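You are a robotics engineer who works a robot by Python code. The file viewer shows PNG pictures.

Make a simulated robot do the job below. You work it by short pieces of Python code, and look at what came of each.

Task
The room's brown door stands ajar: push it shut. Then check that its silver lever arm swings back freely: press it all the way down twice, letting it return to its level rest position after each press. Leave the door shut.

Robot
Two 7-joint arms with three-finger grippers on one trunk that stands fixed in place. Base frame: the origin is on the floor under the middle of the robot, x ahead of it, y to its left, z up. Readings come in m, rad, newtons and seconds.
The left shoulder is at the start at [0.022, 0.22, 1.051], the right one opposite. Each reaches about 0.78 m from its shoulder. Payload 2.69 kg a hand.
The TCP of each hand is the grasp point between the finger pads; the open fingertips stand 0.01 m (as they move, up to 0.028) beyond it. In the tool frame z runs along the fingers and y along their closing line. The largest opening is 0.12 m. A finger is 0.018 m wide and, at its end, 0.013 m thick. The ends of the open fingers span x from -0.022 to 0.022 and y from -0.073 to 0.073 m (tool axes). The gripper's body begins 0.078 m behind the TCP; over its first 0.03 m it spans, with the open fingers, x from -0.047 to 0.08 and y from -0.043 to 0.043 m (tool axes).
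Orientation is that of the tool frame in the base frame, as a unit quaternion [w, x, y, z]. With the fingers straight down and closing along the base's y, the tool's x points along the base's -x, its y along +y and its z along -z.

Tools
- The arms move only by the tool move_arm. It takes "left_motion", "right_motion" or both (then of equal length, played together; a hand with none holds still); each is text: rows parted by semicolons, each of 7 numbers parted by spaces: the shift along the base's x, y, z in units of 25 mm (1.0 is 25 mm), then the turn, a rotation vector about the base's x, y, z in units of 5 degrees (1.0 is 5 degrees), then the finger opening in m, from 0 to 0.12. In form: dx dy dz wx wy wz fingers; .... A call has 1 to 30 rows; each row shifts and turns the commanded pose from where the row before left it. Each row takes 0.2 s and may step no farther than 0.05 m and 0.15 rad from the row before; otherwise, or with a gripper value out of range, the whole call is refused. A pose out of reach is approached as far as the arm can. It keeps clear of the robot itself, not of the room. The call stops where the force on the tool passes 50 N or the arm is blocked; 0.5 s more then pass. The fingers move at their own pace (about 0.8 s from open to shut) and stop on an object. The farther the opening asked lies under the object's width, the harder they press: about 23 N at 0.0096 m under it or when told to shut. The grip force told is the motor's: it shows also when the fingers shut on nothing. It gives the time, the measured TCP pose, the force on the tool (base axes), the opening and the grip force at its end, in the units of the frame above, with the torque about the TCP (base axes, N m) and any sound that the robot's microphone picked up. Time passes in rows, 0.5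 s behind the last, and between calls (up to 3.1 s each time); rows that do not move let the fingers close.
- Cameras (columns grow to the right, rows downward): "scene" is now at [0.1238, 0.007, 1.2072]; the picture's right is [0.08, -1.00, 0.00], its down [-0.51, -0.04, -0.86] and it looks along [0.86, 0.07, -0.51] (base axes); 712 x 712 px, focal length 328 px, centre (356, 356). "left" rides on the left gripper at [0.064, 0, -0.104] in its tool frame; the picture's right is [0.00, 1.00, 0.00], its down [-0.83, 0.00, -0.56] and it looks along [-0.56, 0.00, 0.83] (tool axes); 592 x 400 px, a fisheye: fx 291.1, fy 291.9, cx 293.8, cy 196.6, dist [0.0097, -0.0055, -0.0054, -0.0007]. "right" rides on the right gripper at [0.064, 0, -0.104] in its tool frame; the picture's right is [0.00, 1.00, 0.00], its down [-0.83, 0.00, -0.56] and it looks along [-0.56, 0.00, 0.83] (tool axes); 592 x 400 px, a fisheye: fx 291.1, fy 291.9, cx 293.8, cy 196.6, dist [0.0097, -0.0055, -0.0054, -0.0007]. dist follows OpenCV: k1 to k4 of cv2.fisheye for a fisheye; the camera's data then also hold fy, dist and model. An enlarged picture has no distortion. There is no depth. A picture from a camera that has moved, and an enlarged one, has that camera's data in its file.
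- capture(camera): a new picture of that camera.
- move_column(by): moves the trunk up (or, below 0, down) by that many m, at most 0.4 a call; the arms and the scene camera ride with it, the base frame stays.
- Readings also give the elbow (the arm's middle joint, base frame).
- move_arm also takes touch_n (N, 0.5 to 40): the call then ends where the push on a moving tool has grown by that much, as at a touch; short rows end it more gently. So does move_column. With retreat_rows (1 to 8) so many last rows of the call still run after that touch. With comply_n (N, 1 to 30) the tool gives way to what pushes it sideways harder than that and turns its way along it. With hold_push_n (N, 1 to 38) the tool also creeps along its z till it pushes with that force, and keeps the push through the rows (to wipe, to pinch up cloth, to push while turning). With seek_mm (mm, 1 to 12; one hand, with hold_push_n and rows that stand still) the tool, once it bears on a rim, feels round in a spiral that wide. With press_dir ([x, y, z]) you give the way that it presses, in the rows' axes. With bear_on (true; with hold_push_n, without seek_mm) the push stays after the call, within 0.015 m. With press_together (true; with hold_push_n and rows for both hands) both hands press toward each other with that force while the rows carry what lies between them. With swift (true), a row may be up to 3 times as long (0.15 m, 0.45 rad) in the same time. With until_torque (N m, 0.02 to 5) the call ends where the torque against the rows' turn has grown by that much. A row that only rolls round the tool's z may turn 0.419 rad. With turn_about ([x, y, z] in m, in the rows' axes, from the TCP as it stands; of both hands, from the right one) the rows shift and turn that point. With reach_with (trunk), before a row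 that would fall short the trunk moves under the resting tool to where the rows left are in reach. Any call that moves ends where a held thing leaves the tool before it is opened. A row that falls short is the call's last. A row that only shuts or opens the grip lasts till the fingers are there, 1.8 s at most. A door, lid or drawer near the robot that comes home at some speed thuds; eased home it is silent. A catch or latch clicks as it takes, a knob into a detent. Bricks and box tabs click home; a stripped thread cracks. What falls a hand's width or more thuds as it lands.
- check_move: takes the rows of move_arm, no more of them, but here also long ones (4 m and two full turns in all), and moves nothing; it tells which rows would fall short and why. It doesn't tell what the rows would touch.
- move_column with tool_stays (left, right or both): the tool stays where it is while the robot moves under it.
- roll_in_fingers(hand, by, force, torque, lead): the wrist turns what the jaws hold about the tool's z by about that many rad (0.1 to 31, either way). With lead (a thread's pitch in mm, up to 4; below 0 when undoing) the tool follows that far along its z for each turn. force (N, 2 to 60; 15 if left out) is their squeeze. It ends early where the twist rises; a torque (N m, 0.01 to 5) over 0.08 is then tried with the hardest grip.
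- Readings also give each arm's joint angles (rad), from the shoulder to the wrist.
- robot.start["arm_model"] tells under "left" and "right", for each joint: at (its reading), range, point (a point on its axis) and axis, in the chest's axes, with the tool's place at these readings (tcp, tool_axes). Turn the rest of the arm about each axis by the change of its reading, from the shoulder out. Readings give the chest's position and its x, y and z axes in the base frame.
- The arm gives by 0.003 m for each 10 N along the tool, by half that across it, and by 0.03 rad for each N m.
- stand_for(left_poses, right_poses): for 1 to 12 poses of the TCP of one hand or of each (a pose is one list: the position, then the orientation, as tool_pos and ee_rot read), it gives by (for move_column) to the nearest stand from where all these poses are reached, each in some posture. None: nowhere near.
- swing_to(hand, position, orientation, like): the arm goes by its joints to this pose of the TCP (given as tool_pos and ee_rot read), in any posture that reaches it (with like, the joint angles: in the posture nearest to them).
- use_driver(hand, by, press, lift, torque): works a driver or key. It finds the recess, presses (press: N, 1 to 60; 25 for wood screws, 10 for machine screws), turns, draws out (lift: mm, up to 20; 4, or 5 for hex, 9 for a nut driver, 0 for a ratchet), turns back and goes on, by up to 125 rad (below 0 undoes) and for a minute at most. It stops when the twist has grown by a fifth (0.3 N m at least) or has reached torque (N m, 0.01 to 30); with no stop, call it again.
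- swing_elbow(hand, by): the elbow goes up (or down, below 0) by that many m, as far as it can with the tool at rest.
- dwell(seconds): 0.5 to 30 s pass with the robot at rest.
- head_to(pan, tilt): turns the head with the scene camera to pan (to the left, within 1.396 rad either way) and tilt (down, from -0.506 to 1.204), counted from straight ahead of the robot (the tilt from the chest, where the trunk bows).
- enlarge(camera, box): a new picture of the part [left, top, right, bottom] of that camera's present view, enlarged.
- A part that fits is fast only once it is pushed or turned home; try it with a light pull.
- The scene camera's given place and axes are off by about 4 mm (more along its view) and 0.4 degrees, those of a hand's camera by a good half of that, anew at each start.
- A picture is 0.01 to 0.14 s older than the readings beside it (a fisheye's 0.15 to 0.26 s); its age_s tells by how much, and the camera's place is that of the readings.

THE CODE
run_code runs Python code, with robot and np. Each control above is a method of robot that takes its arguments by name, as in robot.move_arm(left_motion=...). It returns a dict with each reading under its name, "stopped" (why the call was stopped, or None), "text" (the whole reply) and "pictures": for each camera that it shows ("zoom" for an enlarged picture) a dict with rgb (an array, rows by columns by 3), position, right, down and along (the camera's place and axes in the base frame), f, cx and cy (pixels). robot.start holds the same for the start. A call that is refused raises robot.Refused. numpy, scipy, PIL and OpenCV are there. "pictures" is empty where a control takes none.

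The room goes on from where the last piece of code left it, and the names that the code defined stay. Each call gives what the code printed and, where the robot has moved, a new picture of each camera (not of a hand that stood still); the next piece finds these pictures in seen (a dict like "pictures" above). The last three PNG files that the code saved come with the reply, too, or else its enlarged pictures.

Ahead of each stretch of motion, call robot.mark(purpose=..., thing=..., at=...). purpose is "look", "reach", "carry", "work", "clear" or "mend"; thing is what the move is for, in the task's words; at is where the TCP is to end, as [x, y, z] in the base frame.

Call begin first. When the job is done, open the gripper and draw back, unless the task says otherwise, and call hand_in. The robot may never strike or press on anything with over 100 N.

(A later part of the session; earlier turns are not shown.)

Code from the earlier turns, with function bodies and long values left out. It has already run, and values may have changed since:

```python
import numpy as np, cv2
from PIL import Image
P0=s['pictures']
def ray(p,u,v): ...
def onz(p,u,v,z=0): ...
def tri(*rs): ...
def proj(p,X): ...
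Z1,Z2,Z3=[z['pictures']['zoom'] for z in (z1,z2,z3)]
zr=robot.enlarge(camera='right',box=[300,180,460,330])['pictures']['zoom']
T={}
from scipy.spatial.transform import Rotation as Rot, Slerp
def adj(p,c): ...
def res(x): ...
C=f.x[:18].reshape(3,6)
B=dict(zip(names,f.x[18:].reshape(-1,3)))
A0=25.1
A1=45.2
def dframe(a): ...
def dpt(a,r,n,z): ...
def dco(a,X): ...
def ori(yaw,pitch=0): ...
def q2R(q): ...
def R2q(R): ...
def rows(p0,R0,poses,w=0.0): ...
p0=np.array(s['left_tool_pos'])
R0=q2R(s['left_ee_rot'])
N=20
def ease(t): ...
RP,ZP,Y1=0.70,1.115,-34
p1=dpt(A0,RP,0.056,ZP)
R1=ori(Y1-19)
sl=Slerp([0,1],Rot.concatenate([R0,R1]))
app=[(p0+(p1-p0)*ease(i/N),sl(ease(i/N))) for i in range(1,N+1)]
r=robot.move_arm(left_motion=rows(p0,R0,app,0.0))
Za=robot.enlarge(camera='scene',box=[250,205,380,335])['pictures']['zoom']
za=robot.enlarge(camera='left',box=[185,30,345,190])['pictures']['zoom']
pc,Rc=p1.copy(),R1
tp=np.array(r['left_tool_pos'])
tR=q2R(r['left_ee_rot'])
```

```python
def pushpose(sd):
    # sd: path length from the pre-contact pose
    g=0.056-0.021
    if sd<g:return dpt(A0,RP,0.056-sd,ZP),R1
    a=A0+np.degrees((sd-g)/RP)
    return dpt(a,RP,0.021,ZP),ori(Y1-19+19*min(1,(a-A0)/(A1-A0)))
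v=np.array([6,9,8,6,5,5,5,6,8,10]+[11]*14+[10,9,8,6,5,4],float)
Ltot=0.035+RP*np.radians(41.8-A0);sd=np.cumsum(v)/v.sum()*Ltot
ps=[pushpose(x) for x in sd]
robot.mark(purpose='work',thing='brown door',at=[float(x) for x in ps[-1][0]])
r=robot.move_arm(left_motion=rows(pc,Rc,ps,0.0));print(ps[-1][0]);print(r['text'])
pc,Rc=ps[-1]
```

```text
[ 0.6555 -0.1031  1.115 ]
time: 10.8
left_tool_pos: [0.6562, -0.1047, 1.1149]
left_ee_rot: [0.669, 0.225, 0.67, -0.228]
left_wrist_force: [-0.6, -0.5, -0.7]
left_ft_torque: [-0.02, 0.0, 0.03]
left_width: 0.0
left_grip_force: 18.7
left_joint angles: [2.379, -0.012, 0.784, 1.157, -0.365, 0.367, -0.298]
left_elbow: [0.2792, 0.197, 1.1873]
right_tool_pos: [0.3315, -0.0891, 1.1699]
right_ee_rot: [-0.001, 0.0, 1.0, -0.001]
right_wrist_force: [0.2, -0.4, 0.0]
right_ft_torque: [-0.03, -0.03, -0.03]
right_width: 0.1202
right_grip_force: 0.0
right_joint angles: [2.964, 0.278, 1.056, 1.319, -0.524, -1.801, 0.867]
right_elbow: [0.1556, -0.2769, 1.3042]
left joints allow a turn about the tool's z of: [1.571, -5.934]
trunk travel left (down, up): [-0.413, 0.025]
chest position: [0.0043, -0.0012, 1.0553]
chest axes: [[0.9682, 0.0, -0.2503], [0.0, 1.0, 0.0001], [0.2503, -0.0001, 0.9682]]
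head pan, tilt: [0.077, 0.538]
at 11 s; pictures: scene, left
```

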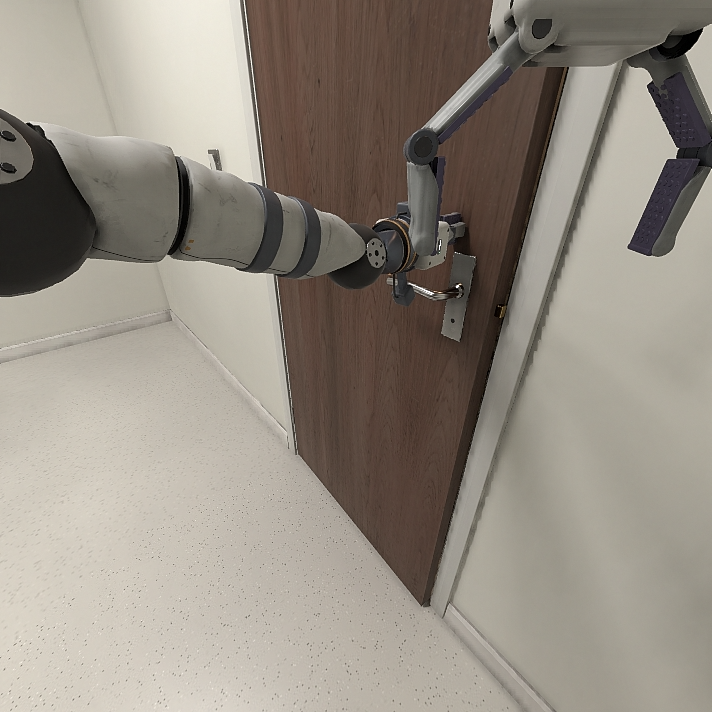

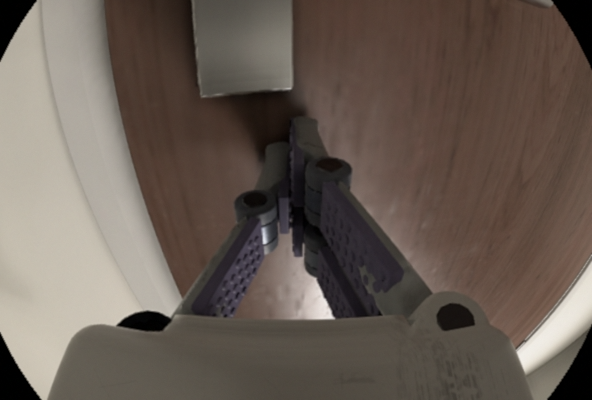

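```python
Zb=robot.enlarge(camera='scene',box=[420,240,540,360])['pictures']['zoom']
Zc=robot.enlarge(camera='scene',box=[370,530,490,650])['pictures']['zoom']
```

```text
at 11 s; pictures: 043_zoom.png, 044_zoom.png
```

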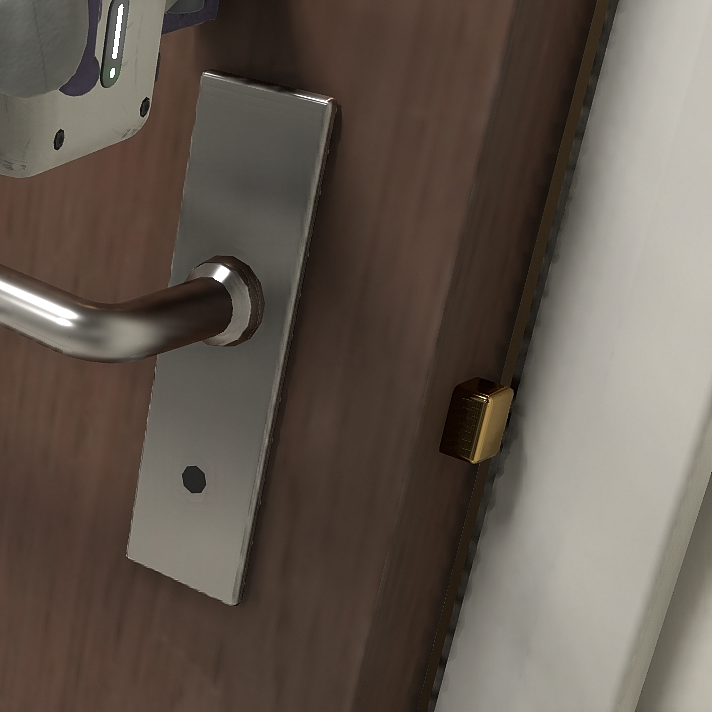

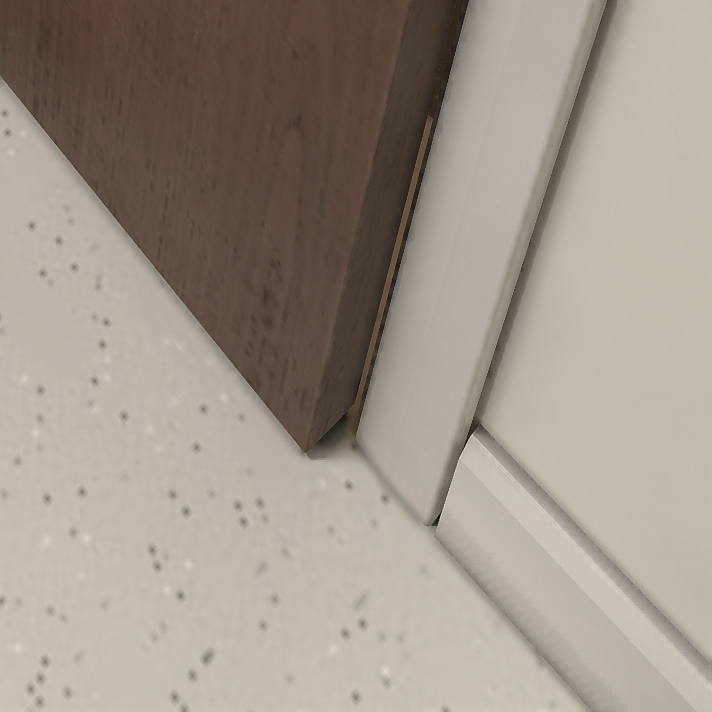

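```python
steps=np.array([4,4,4,4,4,3,3,3,3]+[2]*10)/1000
ps=[pushpose(Ltot+x) for x in np.cumsum(steps)]
robot.mark(purpose='work',thing='brown door',at=[float(x) for x in dpt(A1,RP,0.021,ZP)])
r=robot.move_arm(left_motion=rows(pc,Rc,ps,0.0),touch_n=22);print(ps[-1][0]);print(r['text'])
print(dco(A1,r['left_tool_pos']),dco(A1,ps[-1][0]))
```

```text
[ 0.6907 -0.1414  1.115 ]
time: 13.3
left_tool_pos: [0.6705, -0.1199, 1.1145]
left_ee_rot: [0.673, 0.215, 0.674, -0.215]
left_wrist_force: [-6.3, 4.8, 0.0]
left_ft_torque: [0.04, -0.03, -0.09]
left_width: 0.0
left_grip_force: 18.4
left_joint angles: [2.347, -0.117, 0.737, 1.005, -0.283, 0.326, -0.302]
left_elbow: [0.2799, 0.1685, 1.1739]
right_tool_pos: [0.3306, -0.0885, 1.17]
right_ee_rot: [-0.001, 0.0, 1.0, -0.001]
right_wrist_force: [-0.2, 0.1, 0.4]
right_ft_torque: [0.03, 0.02, 0.01]
right_width: 0.1202
right_grip_force: 0.1
right_joint angles: [2.964, 0.278, 1.056, 1.319, -0.524, -1.801, 0.867]
right_elbow: [0.1556, -0.2769, 1.3042]
left joints allow a turn about the tool's z of: [1.047, -5.934]
trunk travel left (down, up): [-0.412, 0.026]
chest position: [0.0036, -0.0006, 1.0553]
chest axes: [[0.9683, -0.0001, -0.2497], [0.0, 1.0, -0.0005], [0.2497, 0.0005, 0.9683]]
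head pan, tilt: [0.077, 0.538]
stopped in row 10 (left hand): the force on the tool changed by as much as was asked; the commanded pose now lies on the row's line, as far along as the tool got
[0.6991 0.04   1.1145] [0.7002 0.0105 1.115 ]
at 13 s; pictures: scene, left
```

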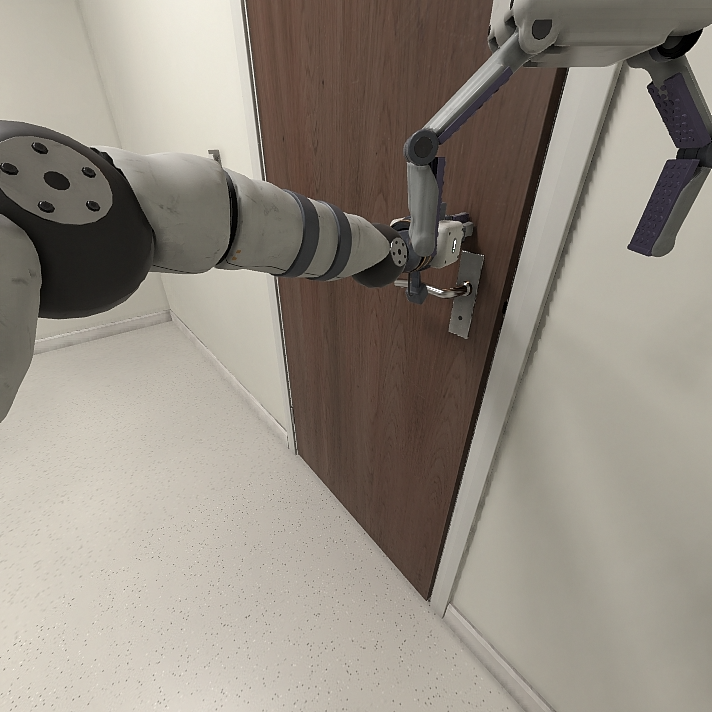

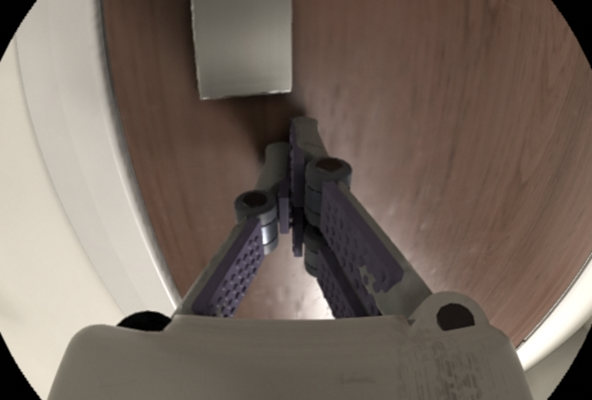

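```python
Zb=robot.enlarge(camera='scene',box=[420,240,540,360])['pictures']['zoom']
Zc=robot.enlarge(camera='scene',box=[370,530,490,650])['pictures']['zoom']
zd=robot.enlarge(camera='left',box=[30,0,230,200])['pictures']['zoom']
```

```text
at 13 s; pictures: 047_zoom.png, 048_zoom.png, 049_zoom.png
```

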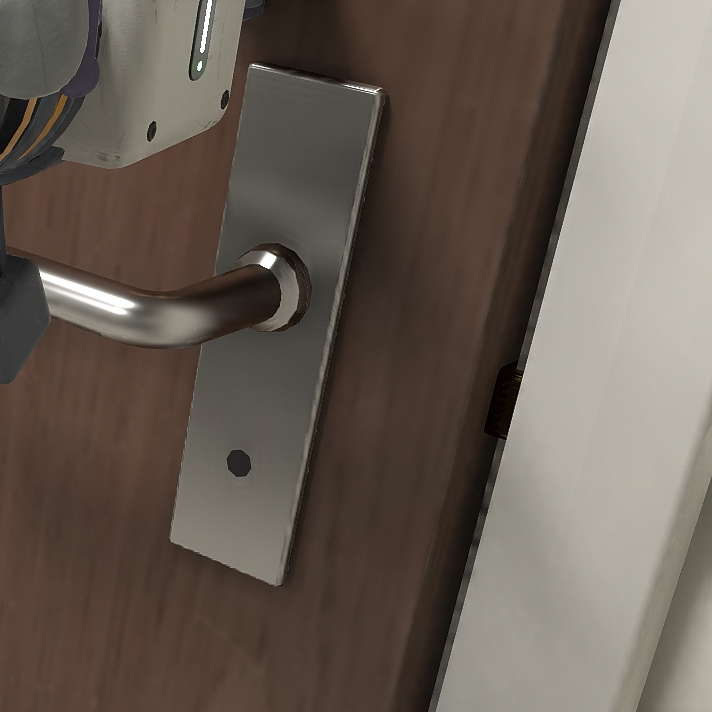

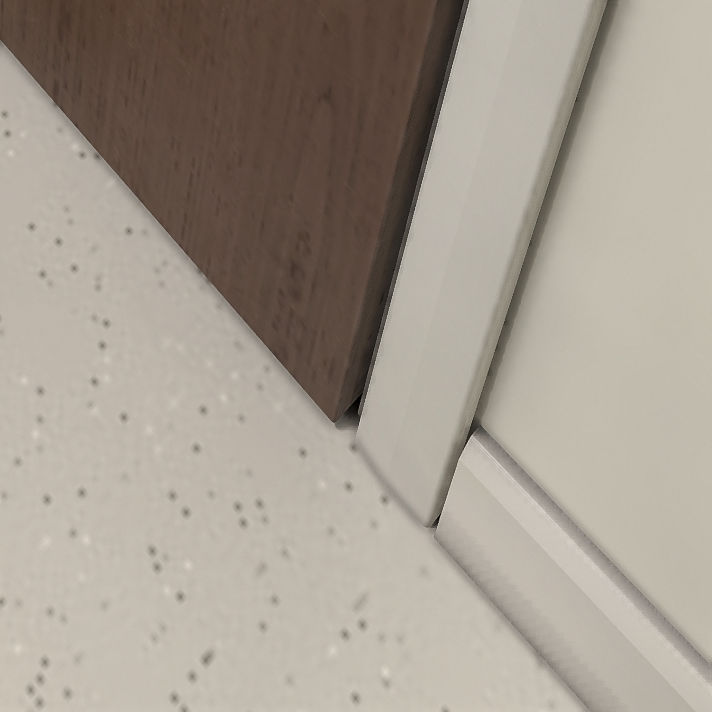

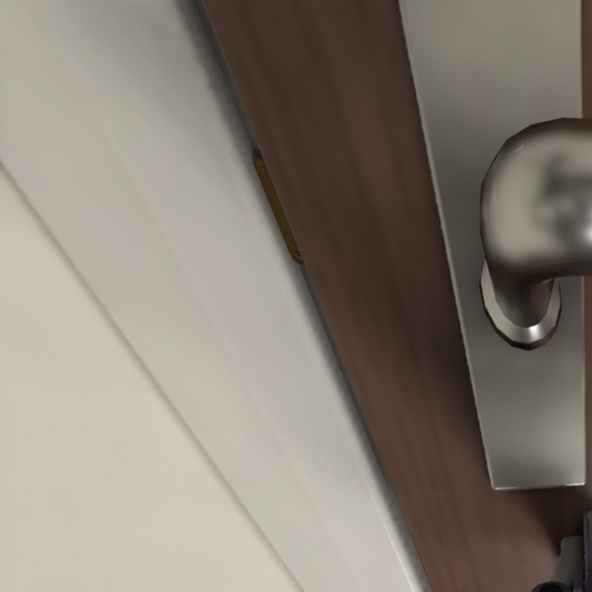

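```python
def onn(p,u,v,a,n):
    o,d=ray(p,u,v);e,nn=dframe(a);t=(n-dco(a,o)[1])/(d@nn);return dco(a,o+d*t)
def onr(p,u,v,a,rr):
    o,d=ray(p,u,v);e,nn=dframe(a);t=(rr-dco(a,o)[0])/(d@e);return dco(a,o+d*t)
print('latch0',dco(A0,B['latch']))
Z1a=adj(Z1,C[0]);zra=adj(zr,C[2])
print('edge',onn(Z1a,430,300,A0,0),onr(Z1a,556,330,A0,0.7765))
print('latch base',[onr(Z1a,u,v,A0,0.7765) for u,v in((469,438),(508,433),(468,494))])
print('latch tip',[onr(Z1a,u,v,A0,0.7875) for u,v in((482,453),(524,447),(482,513),(520,507))])
a=A1-np.degrees((0.040-0.0205)/0.7);print('a',a)
zda=adj(zd,np.zeros(6))
print('plate',onn(zda,493,488,a,0.004),onn(zda,585,485,a,0.004))
print('edge',onn(zda,262,157,a,0),onn(zda,303,262,a,0))
print('latch tip now',onn(zda,253,160,a,-0.014),onn(zda,295,260,a,-0.014))
Zba=adj(Zb,C[0])
print('scene plate',onn(Zba,249,64,a,0.004),onn(Zba,382,90,a,0.004),'latch base',onr(Zba,485,432,a,0.7765),onr(Zba,499,370,a,0.7765))
Image.fromarray(P0['left']['rgb']).crop((0,200,160,400)).resize((800,1000),Image.BICUBIC).save('l.png')
ze=robot.enlarge(camera='scene',box=[485,285,525,325])['pictures']['zoom']
Image.fromarray((255*(ze['rgb']/255.)**0.45).astype(np.uint8)).save('e.png')
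zf=robot.enlarge(camera='left',box=[60,0,560,400])['pictures']['zoom']
Image.fromarray(zf['rgb']).save('f.png')
```

```text
latch0 [ 0.7866 -0.0198  1.0009]
edge [ 0.7775 -0.      1.0548] [ 0.7765 -0.0389  1.04  ]
latch base [array([ 0.7765, -0.0135,  1.0105]), array([ 0.7765, -0.0258,  1.0099]), array([ 0.7765, -0.014 ,  0.992 ])]
latch tip [array([ 0.7875, -0.0126,  1.0114]), array([ 0.7875, -0.0256,  1.0109]), array([ 0.7875, -0.0135,  0.9918]), array([ 0.7875, -0.0255,  0.9914])]
a 43.60390328499271
plate [0.7366 0.004  1.0791] [0.699  0.004  1.0797]
edge [ 0.7753 -0.      1.0024] [0.7752 0.     1.019 ]
latch tip now [ 0.7838 -0.014   0.9975] [ 0.7833 -0.014   1.015 ]
scene plate [0.695  0.004  1.0776] [0.736  0.004  1.0785] latch base [ 0.7765 -0.0152  0.9904] [ 0.7765 -0.0142  1.0088]
at 13 s; pictures: l.png, e.png, f.png
```

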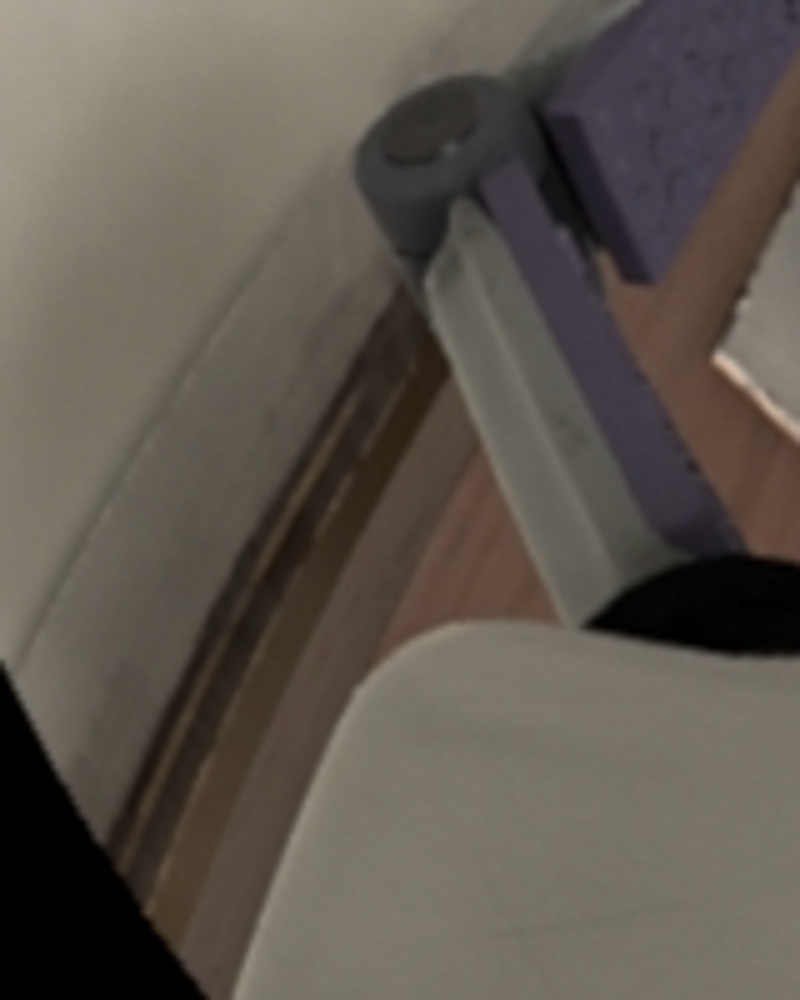

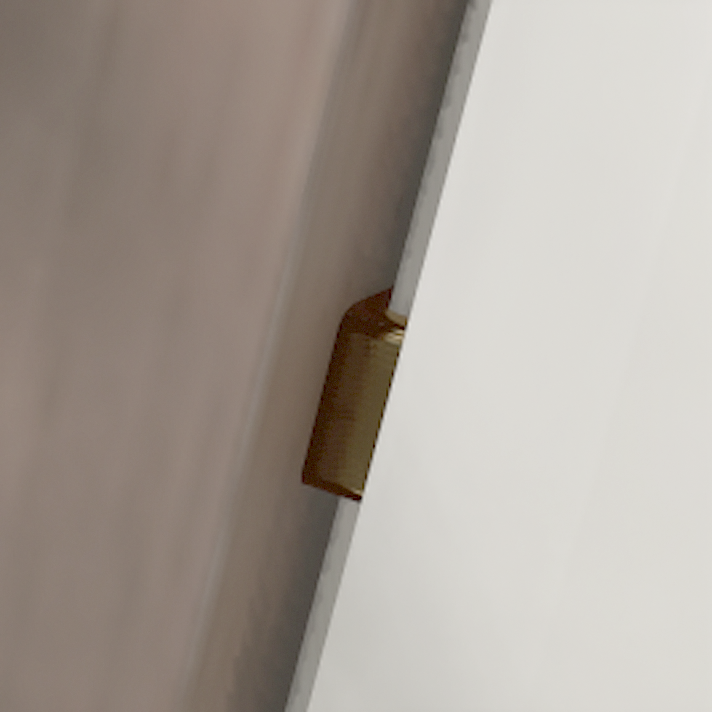

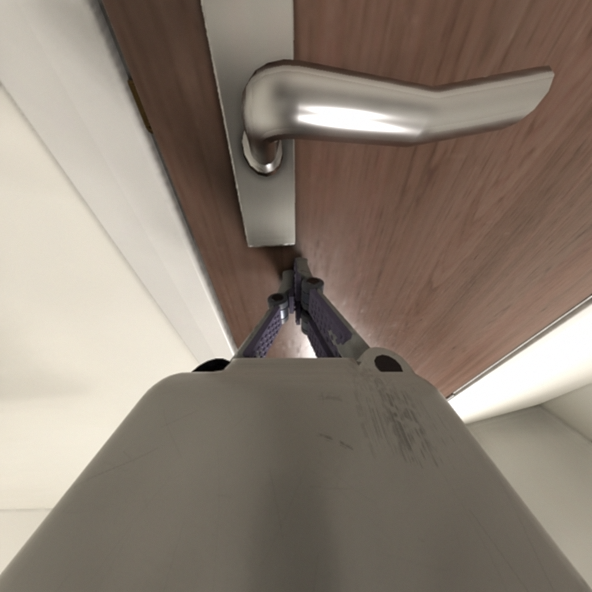

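```python
for aa in (41.9,42.0,42.1,42.2):
    print(aa,'plate',onn(Zba,203,71,aa,0.004),onn(Zba,332,100,aa,0.004),'base',onn(Zba,441,452,aa,-0.0135),'tip',onn(Zba,476,463,aa,-0.0135))
# lever from hand cam on plane n=0.058
for nm,(u,v) in dict(bend=(272,100),mid=(350,108),kink=(432,115),tip=(540,92),kt=(425,141),kb=(438,89)).items():
    print(nm,onn(zf,u,v,a,0.058),onn(zf,u,v,a,0.052))
print('rose',onn(zf,262,148,a,0.006),onn(zd,521,295,a,0.006))
print({k:v for k,v in zf.items() if k!='rgb'})
import os;print(os.listdir('.'))
```

```text
41.9 plate [0.695  0.004  1.0786] [0.7356 0.004  1.0791] base [ 0.7774 -0.0135  0.9916] tip [ 0.7877 -0.0135  0.992 ]
42.0 plate [0.6941 0.004  1.0783] [0.7347 0.004  1.0787] base [ 0.7768 -0.0135  0.991 ] tip [ 0.787  -0.0135  0.9914]
42.1 plate [0.6933 0.004  1.078 ] [0.7339 0.004  1.0784] base [ 0.7761 -0.0135  0.9903] tip [ 0.7864 -0.0135  0.9908]
42.2 plate [0.6924 0.004  1.0776] [0.7331 0.004  1.078 ] base [ 0.7754 -0.0135  0.9897] tip [ 0.7857 -0.0135  0.9902]
bend [0.7154 0.058  1.0262] [0.7149 0.052  1.0239]
mid [0.6909 0.058  1.0261] [0.6881 0.052  1.0237]
kink [0.6596 0.058  1.0255] [0.654  0.052  1.0231]
tip [0.6169 0.058  1.0174] [0.6072 0.052  1.0143]
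kt [0.6587 0.058  1.0318] [0.653 0.052 1.03 ]
kb [0.6608 0.058  1.0201] [0.6552 0.052  1.0172]
rose [0.7184 0.006  1.0241] [0.7182 0.006  1.0243]
{'position': array([ 0.5844, -0.0605,  1.0513]), 'right': array([0.578 , 0.8161, 0.0034]), 'down': array([-0.4545,  0.3184,  0.8319]), 'along': array([ 0.6778, -0.4823,  0.5549]), 'f': 138.0, 'cx': 295.8, 'cy': 295.8, 'age_s': 0.207}
['now.json', '.link', 'r.png', '.new', '.mark', '.shown', 'l.png', 'e.png', 'printed.txt', 'pics', 'f.png']
at 13 s; pictures: none, as the robot has not moved
```

```python
e1,n1=dframe(44.4)
pm=np.array(r['left_tool_pos']);Rm=q2R(r['left_ee_rot'])
ps=[(pm-n1*0.0011*i,Rm) for i in range(1,29)]
robot.mark(purpose='work',thing='brown door',at=[float(x) for x in dpt(A1,RP,0.021,ZP)])
r=robot.move_arm(left_motion=rows(pm,Rm,ps,0.0),touch_n=30);print(r['text'])
print(dco(A1,r['left_tool_pos']))
Zb=robot.enlarge(camera='scene',box=[420,240,540,360])['pictures']['zoom']
zd=robot.enlarge(camera='left',box=[30,0,230,200])['pictures']['zoom']
```

```text
time: 16.9
left_tool_pos: [0.6731, -0.1241, 1.1144]
left_ee_rot: [0.673, 0.214, 0.675, -0.213]
left_wrist_force: [-11.8, 8.8, 0.3]
left_ft_torque: [-0.06, -0.04, -0.06]
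left_width: 0.0
left_grip_force: 18.7
left_joint angles: [2.328, -0.136, 0.737, 0.953, -0.284, 0.298, -0.298]
left_elbow: [0.283, 0.1628, 1.169]
right_tool_pos: [0.3304, -0.0885, 1.1698]
right_ee_rot: [0.0, 0.0, 1.0, -0.001]
right_wrist_force: [0.5, -0.4, 0.1]
right_ft_torque: [0.0, 0.0, 0.02]
right_width: 0.1202
right_grip_force: 0.0
right_joint angles: [2.964, 0.278, 1.056, 1.319, -0.524, -1.801, 0.867]
right_elbow: [0.1554, -0.2808, 1.3049]
left joints allow a turn about the tool's z of: [1.047, -5.934]
trunk travel left (down, up): [-0.412, 0.026]
chest position: [0.0015, 0.0018, 1.0545]
chest axes: [[0.9685, -0.0003, -0.249], [0.0, 1.0, -0.001], [0.249, 0.0009, 0.9685]]
head pan, tilt: [0.077, 0.538]
stopped in row 16 (left hand): the force on the tool changed by as much as was asked; the commanded pose now lies on the row's line, as far along as the tool got
[0.7003 0.0352 1.1144]
at 17 s; pictures: scene, left, 053_zoom.png, 054_zoom.png
```

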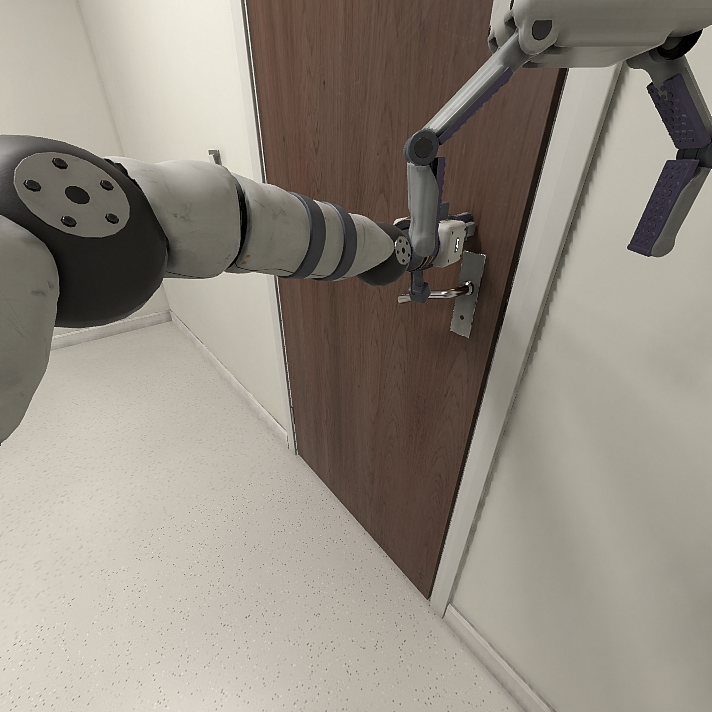

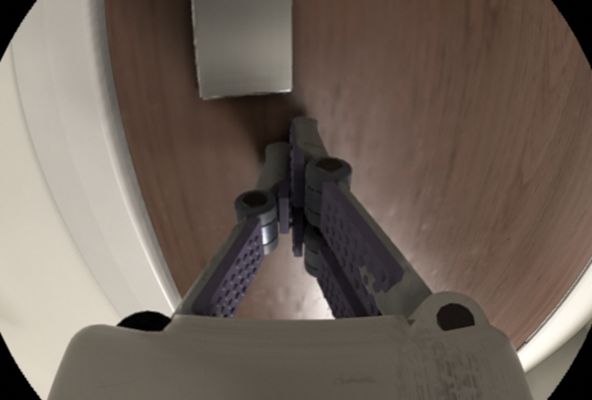

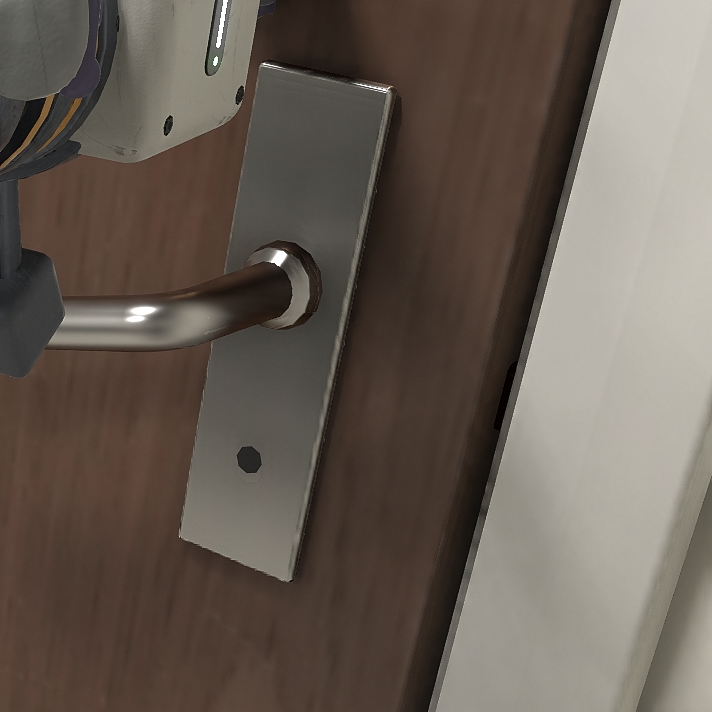

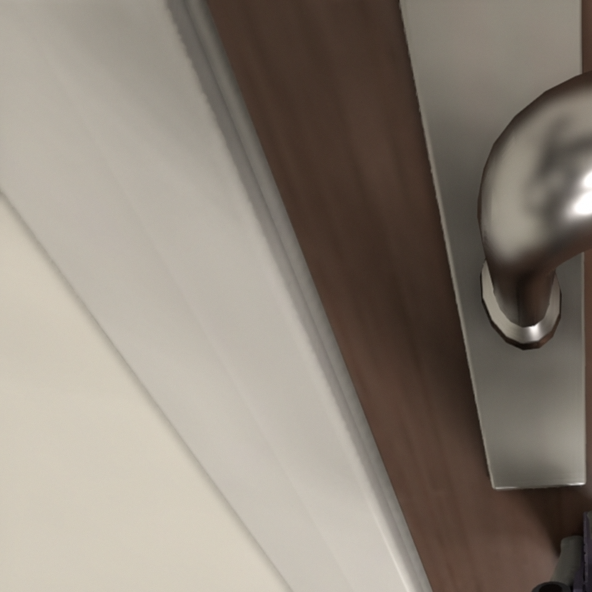

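```python
zf=robot.enlarge(camera='left',box=[60,0,560,400])['pictures']['zoom']
Zg=robot.enlarge(camera='scene',box=[380,230,510,360])['pictures']['zoom']
```

```text
at 17 s; pictures: 056_zoom.png, 057_zoom.png
```

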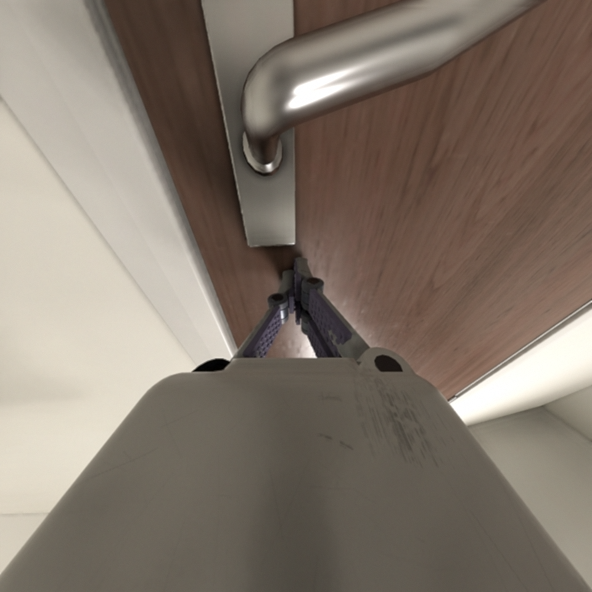

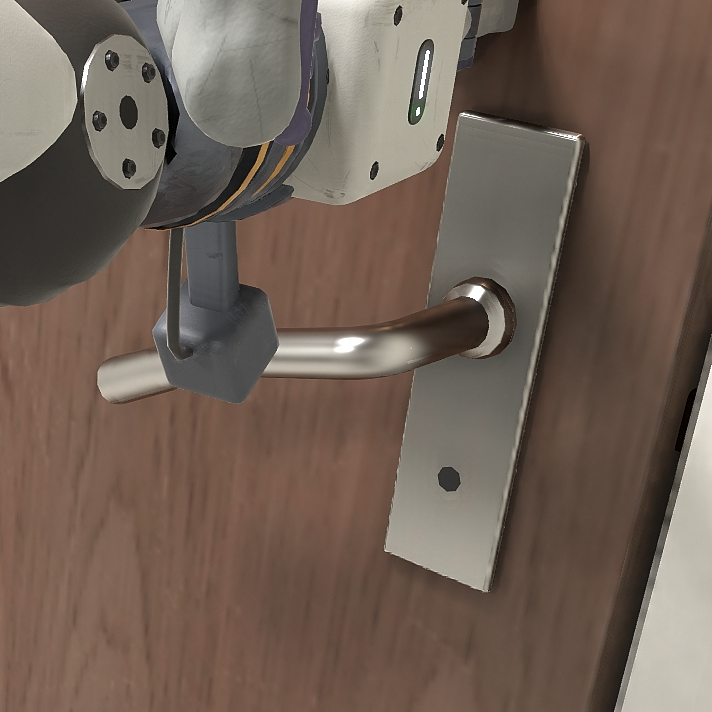

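```python
pm=np.array(r['left_tool_pos']);Rm=q2R(r['left_ee_rot'])
ps=[(pm-n1*0.0012*i,Rm) for i in range(1,17)]
robot.mark(purpose='work',thing='brown door',at=[float(x) for x in dpt(A1,RP,0.021,ZP)])
r=robot.move_arm(left_motion=rows(pm,Rm,ps,0.0),touch_n=34);print(r['text'])
print(dco(A1,r['left_tool_pos']))
Zb=robot.enlarge(camera='scene',box=[380,220,540,380])['pictures']['zoom']
zf=robot.enlarge(camera='left',box=[60,0,560,400])['pictures']['zoom']
```

```text
time: 19.9
left_tool_pos: [0.6811, -0.1326, 1.1168]
left_ee_rot: [0.672, 0.213, 0.678, -0.21]
left_wrist_force: [-3.2, 3.2, -0.8]
left_ft_torque: [-0.01, -0.01, -0.01]
left_width: 0.0
left_grip_force: 0.0
left_joint angles: [2.293, -0.178, 0.735, 0.85, -0.284, 0.248, -0.297]
left_elbow: [0.2845, 0.1497, 1.1602]
right_tool_pos: [0.3314, -0.0897, 1.1687]
right_ee_rot: [-0.001, 0.0, 1.0, -0.001]
right_wrist_force: [-0.1, -0.6, 0.5]
right_ft_torque: [-0.01, -0.05, -0.01]
right_width: 0.1202
right_grip_force: 0.1
right_joint angles: [2.964, 0.278, 1.056, 1.319, -0.524, -1.801, 0.867]
right_elbow: [0.1535, -0.2762, 1.3065]
left joints allow a turn about the tool's z of: [1.047, -5.934]
trunk travel left (down, up): [-0.412, 0.026]
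chest position: [0.0022, 0.0007, 1.055]
chest axes: [[0.9683, -0.0002, -0.2498], [0.0, 1.0, -0.0006], [0.2498, 0.0005, 0.9683]]
head pan, tilt: [0.077, 0.538]
heard: click, thud
stops so far: 1, the hardest at 96 N
stopped in row 13 (left hand): the force on the tool passed its limit at 96 N (the readings are from after the stop); the commanded pose is now the measured one
[0.7007 0.0236 1.1168]
at 20 s; hardest force stop 96 N; pictures: scene, left, 059_zoom.png, 060_zoom.png
```

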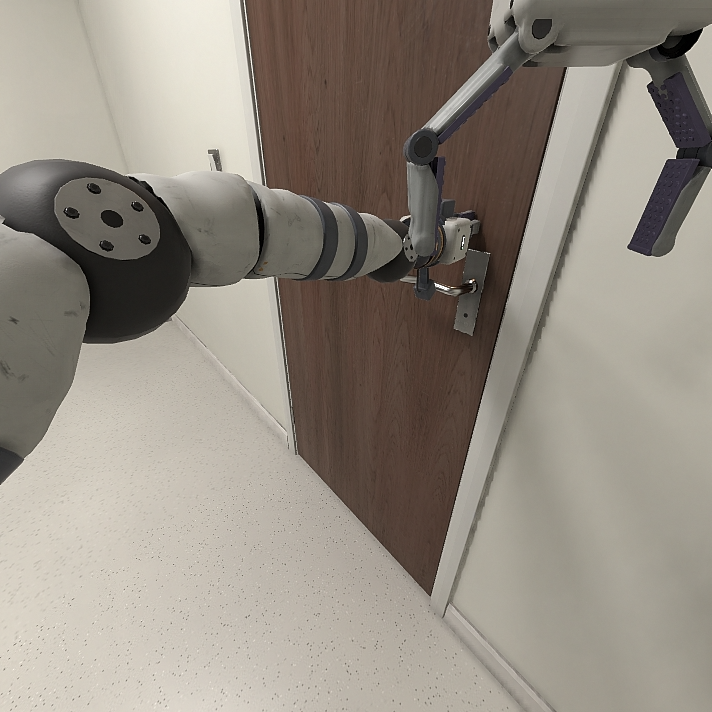

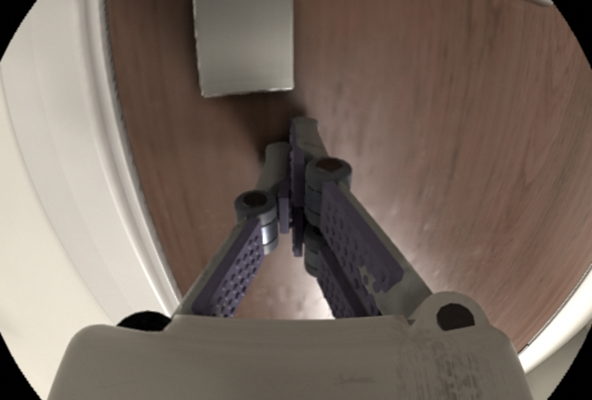

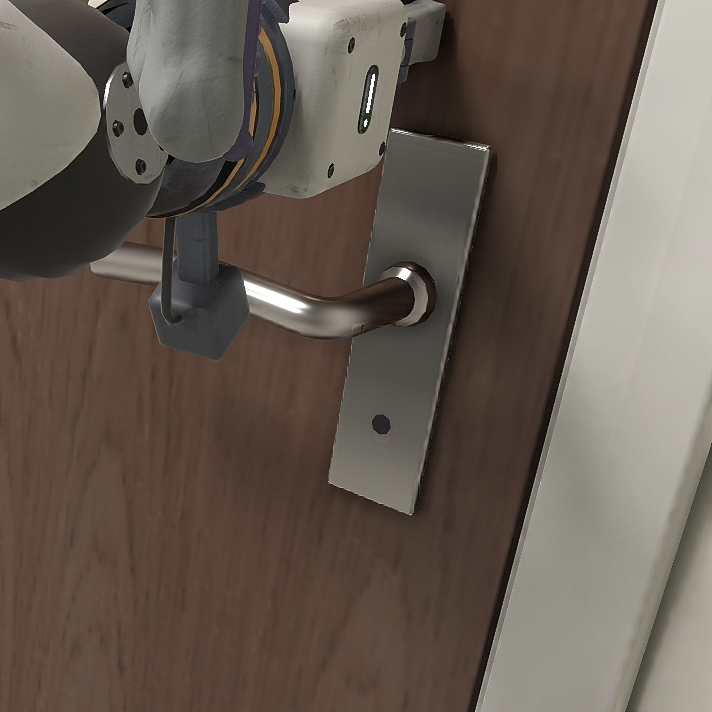

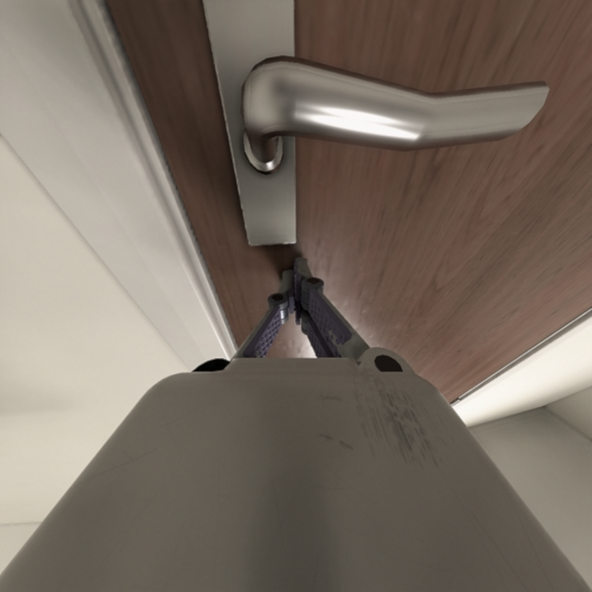

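```python
AS=45.0
eS,nS=dframe(AS)
print('lever',[onn(zf,u,v,AS,n) for u,v,n in((272,98,.055),(428,122,.055),(534,106,.048),(263,148,.006))])
print('scene',onn(adj(Zb,C[0]),408,294,AS,0.006),onn(adj(Zb,C[0]),97,260,AS,0.05))
RA,ZA=0.7165,1.022
YL=-38;RL=ori(YL);RAD=0.079;HT=0.029
def lev(th,n,lift=0.0):
    # hand rides round the lever's axis; th in degrees down
    Rr=Rot.from_rotvec(nS*np.radians(th))
    ax=dpt(AS,RA,n,ZA)
    return ax+Rr.apply(-eS*RAD+np.array([0,0,HT+lift])),Rr*RL
print(dco(AS,lev(0,0.049)[0]),dco(AS,lev(45,0.049)[0]))
pm=np.array(r['left_tool_pos']);Rm=q2R(r['left_ee_rot'])
pa,Ra=lev(0,0.049,0.010)
c0=dco(AS,pm);c1=dco(AS,pa);sl=Slerp([0,1],Rot.concatenate([Rm,Ra]))
ps=[]
for i in range(1,10):
    t=ease(i/9);tn=1-(1-t)**2
    ps.append((dpt(AS,c0[0]+(c1[0]-c0[0])*t,c0[1]+(c1[1]-c0[1])*tn,c0[2]+(c1[2]-c0[2])*t**1.5),sl(t)))
print(robot.check_move(left_motion=rows(pm,Rm,ps+[lev(t,0.042) for t in (0,15,30,45,60,30,0)]))['text'])
```

```text
lever [array([0.7142, 0.055 , 1.0253]), array([0.6565, 0.055 , 1.0272]), array([0.6003, 0.048 , 1.0175]), array([0.7179, 0.006 , 1.0245])]
scene [0.7158 0.006  1.0202] [0.5956 0.05   1.0129]
[0.6375 0.049  1.051 ] [0.6401 0.049  0.9866]
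every row is in reach
at 20 s; pictures: scene
```

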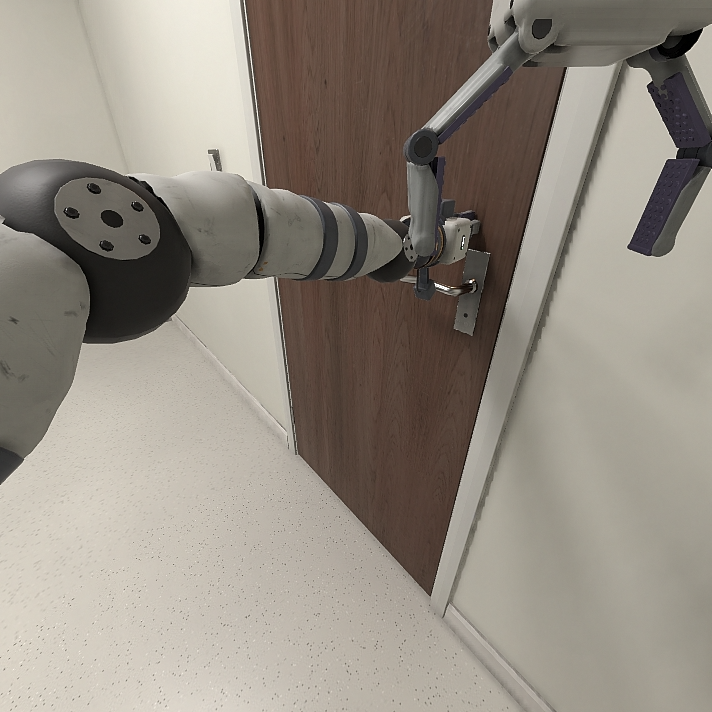

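```python
robot.mark(purpose='reach',thing='silver lever arm',at=[float(x) for x in pa])
r=robot.move_arm(left_motion=rows(pm,Rm,ps,0.0));print(r['text'])
pc,Rc=ps[-1]
print(dco(AS,r['left_tool_pos']),dco(AS,pc))
Zb=robot.enlarge(camera='scene',box=[360,220,520,380])['pictures']['zoom']
zf=robot.enlarge(camera='left',box=[60,0,460,300])['pictures']['zoom']
```

```text
time: 22.1
left_tool_pos: [0.7071, -0.0697, 1.0595]
left_ee_rot: [0.667, 0.23, 0.669, -0.232]
left_wrist_force: [0.2, 0.1, 0.3]
left_ft_torque: [0.01, -0.02, -0.01]
left_width: 0.0
left_grip_force: 0.0
left_joint angles: [2.007, 0.084, 1.164, 0.853, -0.977, 0.166, -0.187]
left_elbow: [0.3114, 0.2184, 1.0913]
right_tool_pos: [0.3318, -0.0908, 1.1699]
right_ee_rot: [-0.001, 0.0, 1.0, -0.001]
right_wrist_force: [0.2, -0.1, 0.3]
right_ft_torque: [0.02, 0.01, 0.03]
right_width: 0.1202
right_grip_force: 0.0
right_joint angles: [2.964, 0.278, 1.056, 1.319, -0.524, -1.801, 0.867]
right_elbow: [0.1535, -0.2762, 1.3065]
left joints allow a turn about the tool's z of: [3.316, -6.283]
trunk travel left (down, up): [-0.412, 0.026]
chest position: [0.0035, -0.0006, 1.0553]
chest axes: [[0.9682, 0.0, -0.2504], [0.0, 1.0, -0.0001], [0.2504, 0.0001, 0.9682]]
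head pan, tilt: [0.077, 0.538]
stops so far: 1, the hardest at 96 N
[0.6379 0.0472 1.0595] [0.6375 0.049  1.061 ]
at 22 s; pictures: scene, left, 065_zoom.png, 066_zoom.png
```

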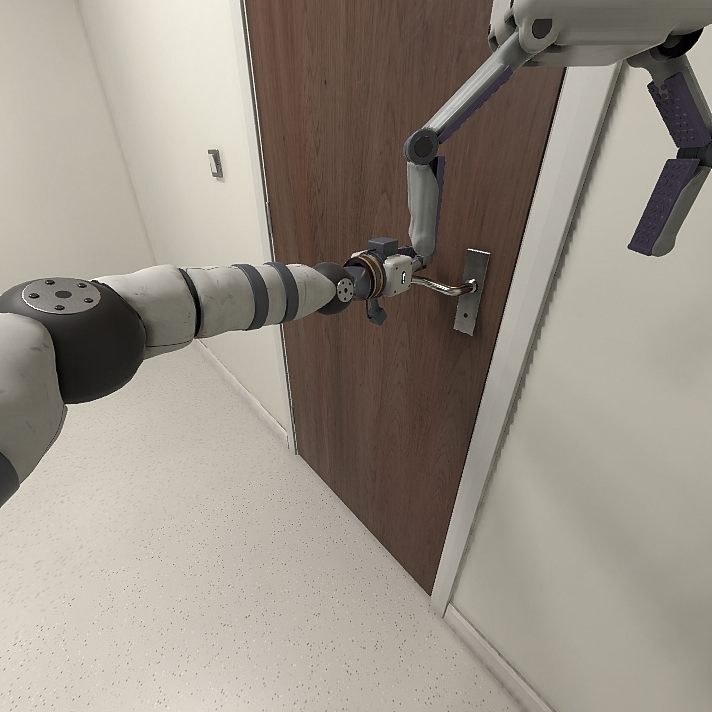

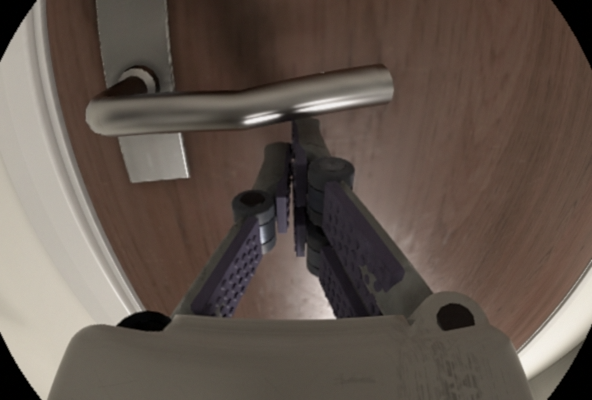

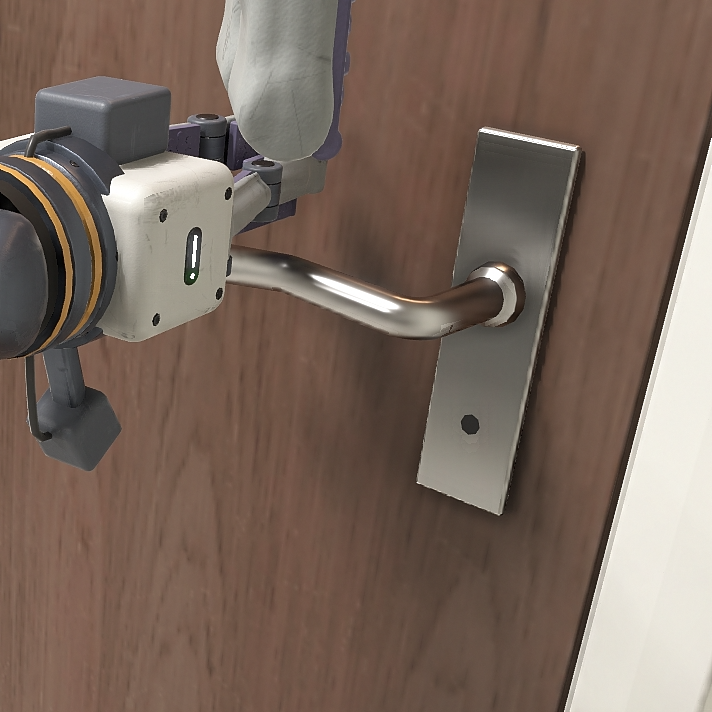

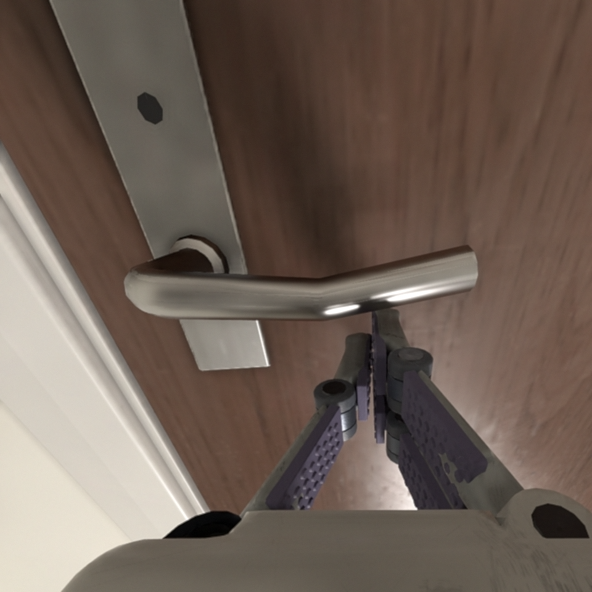

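```python
Zref,zref=Zb,zf
k,e=tri(ray(zf,322,299),ray(adj(Zb,C[0]),286,272));print('kink',dco(AS,k),e)
print('tip',onn(zf,474,268,AS,0.051),'keyhole',onn(zf,150,108,AS,0.004),'rose',onn(zf,199,262,AS,0.006))
assert 0.045<dco(AS,k)[1]<0.068
ths=[3,6,9,12,15,18,21,24,27,30]+list(30+1.5*np.arange(1,19))
def nn_(th):return 0.049-0.002*th/45
ps=[lev(0,0.049,0.005),lev(0,0.049,0)]+[lev(t,nn_(t)) for t in ths]
robot.mark(purpose='work',thing='silver lever arm',at=[float(x) for x in lev(45,0.047)[0]])
r=robot.move_arm(left_motion=rows(pc,Rc,ps,0.0),touch_n=14);print(r['text'])
def hang(r):
    c=dco(AS,r['left_tool_pos'])
    a1=np.degrees(np.arctan2(HT,RAD)-np.arctan2(c[2]-ZA,RA-c[0]))
    a2=np.degrees((q2R(r['left_ee_rot'])*RL.inv()).as_rotvec()@nS)
    F=np.array(r['left_wrist_force'])
    return c,round(a1,1),round(a2,1),np.array([F@eS,F@nS,F[2]])
print(hang(r))
Zb=robot.enlarge(camera='scene',box=[360,220,520,380])['pictures']['zoom']
zf=robot.enlarge(camera='left',box=[60,0,460,300])['pictures']['zoom']
```

```text
kink [0.6554 0.0587 1.0241] [0.0001, 0.0001]
tip [0.6017 0.051  1.0173] keyhole [0.7129 0.004  0.9696] rose [0.7124 0.006  1.0207]
time: 27.2
left_tool_pos: [0.7115, -0.0675, 0.993]
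left_ee_rot: [0.501, -0.027, 0.736, -0.455]
left_wrist_force: [2.0, 3.1, 2.0]
left_ft_torque: [0.03, -0.01, -0.05]
left_width: 0.0
left_grip_force: 0.7
left_joint angles: [1.733, 0.087, 1.618, 0.754, -0.988, -0.056, 0.096]
left_elbow: [0.3116, 0.2215, 1.0243]
right_tool_pos: [0.3317, -0.0904, 1.17]
right_ee_rot: [-0.001, 0.0, 1.0, -0.001]
right_wrist_force: [0.4, 0.2, 0.1]
right_ft_torque: [-0.02, 0.03, -0.01]
right_width: 0.1202
right_grip_force: 0.0
right_joint angles: [2.965, 0.278, 1.056, 1.319, -0.524, -1.801, 0.867]
right_elbow: [0.1535, -0.2762, 1.3065]
left joints allow a turn about the tool's z of: [3.491, -5.061]
trunk travel left (down, up): [-0.412, 0.026]
chest position: [0.0036, -0.0003, 1.0551]
chest axes: [[0.968, -0.0001, -0.251], [0.0, 1.0, -0.0004], [0.251, 0.0004, 0.968]]
head pan, tilt: [0.077, 0.538]
stops so far: 1, the hardest at 96 N
stopped in row 23 (left hand): the force on the tool changed by as much as was asked; the commanded pose now lies on the row's line, as far along as the tool got
(array([0.6332, 0.0457, 0.993 ]), np.float64(39.4), np.float64(44.6), array([-3.6062,  0.7778,  2.    ]))
at 27 s; pictures: scene, left, 069_zoom.png, 070_zoom.png
```

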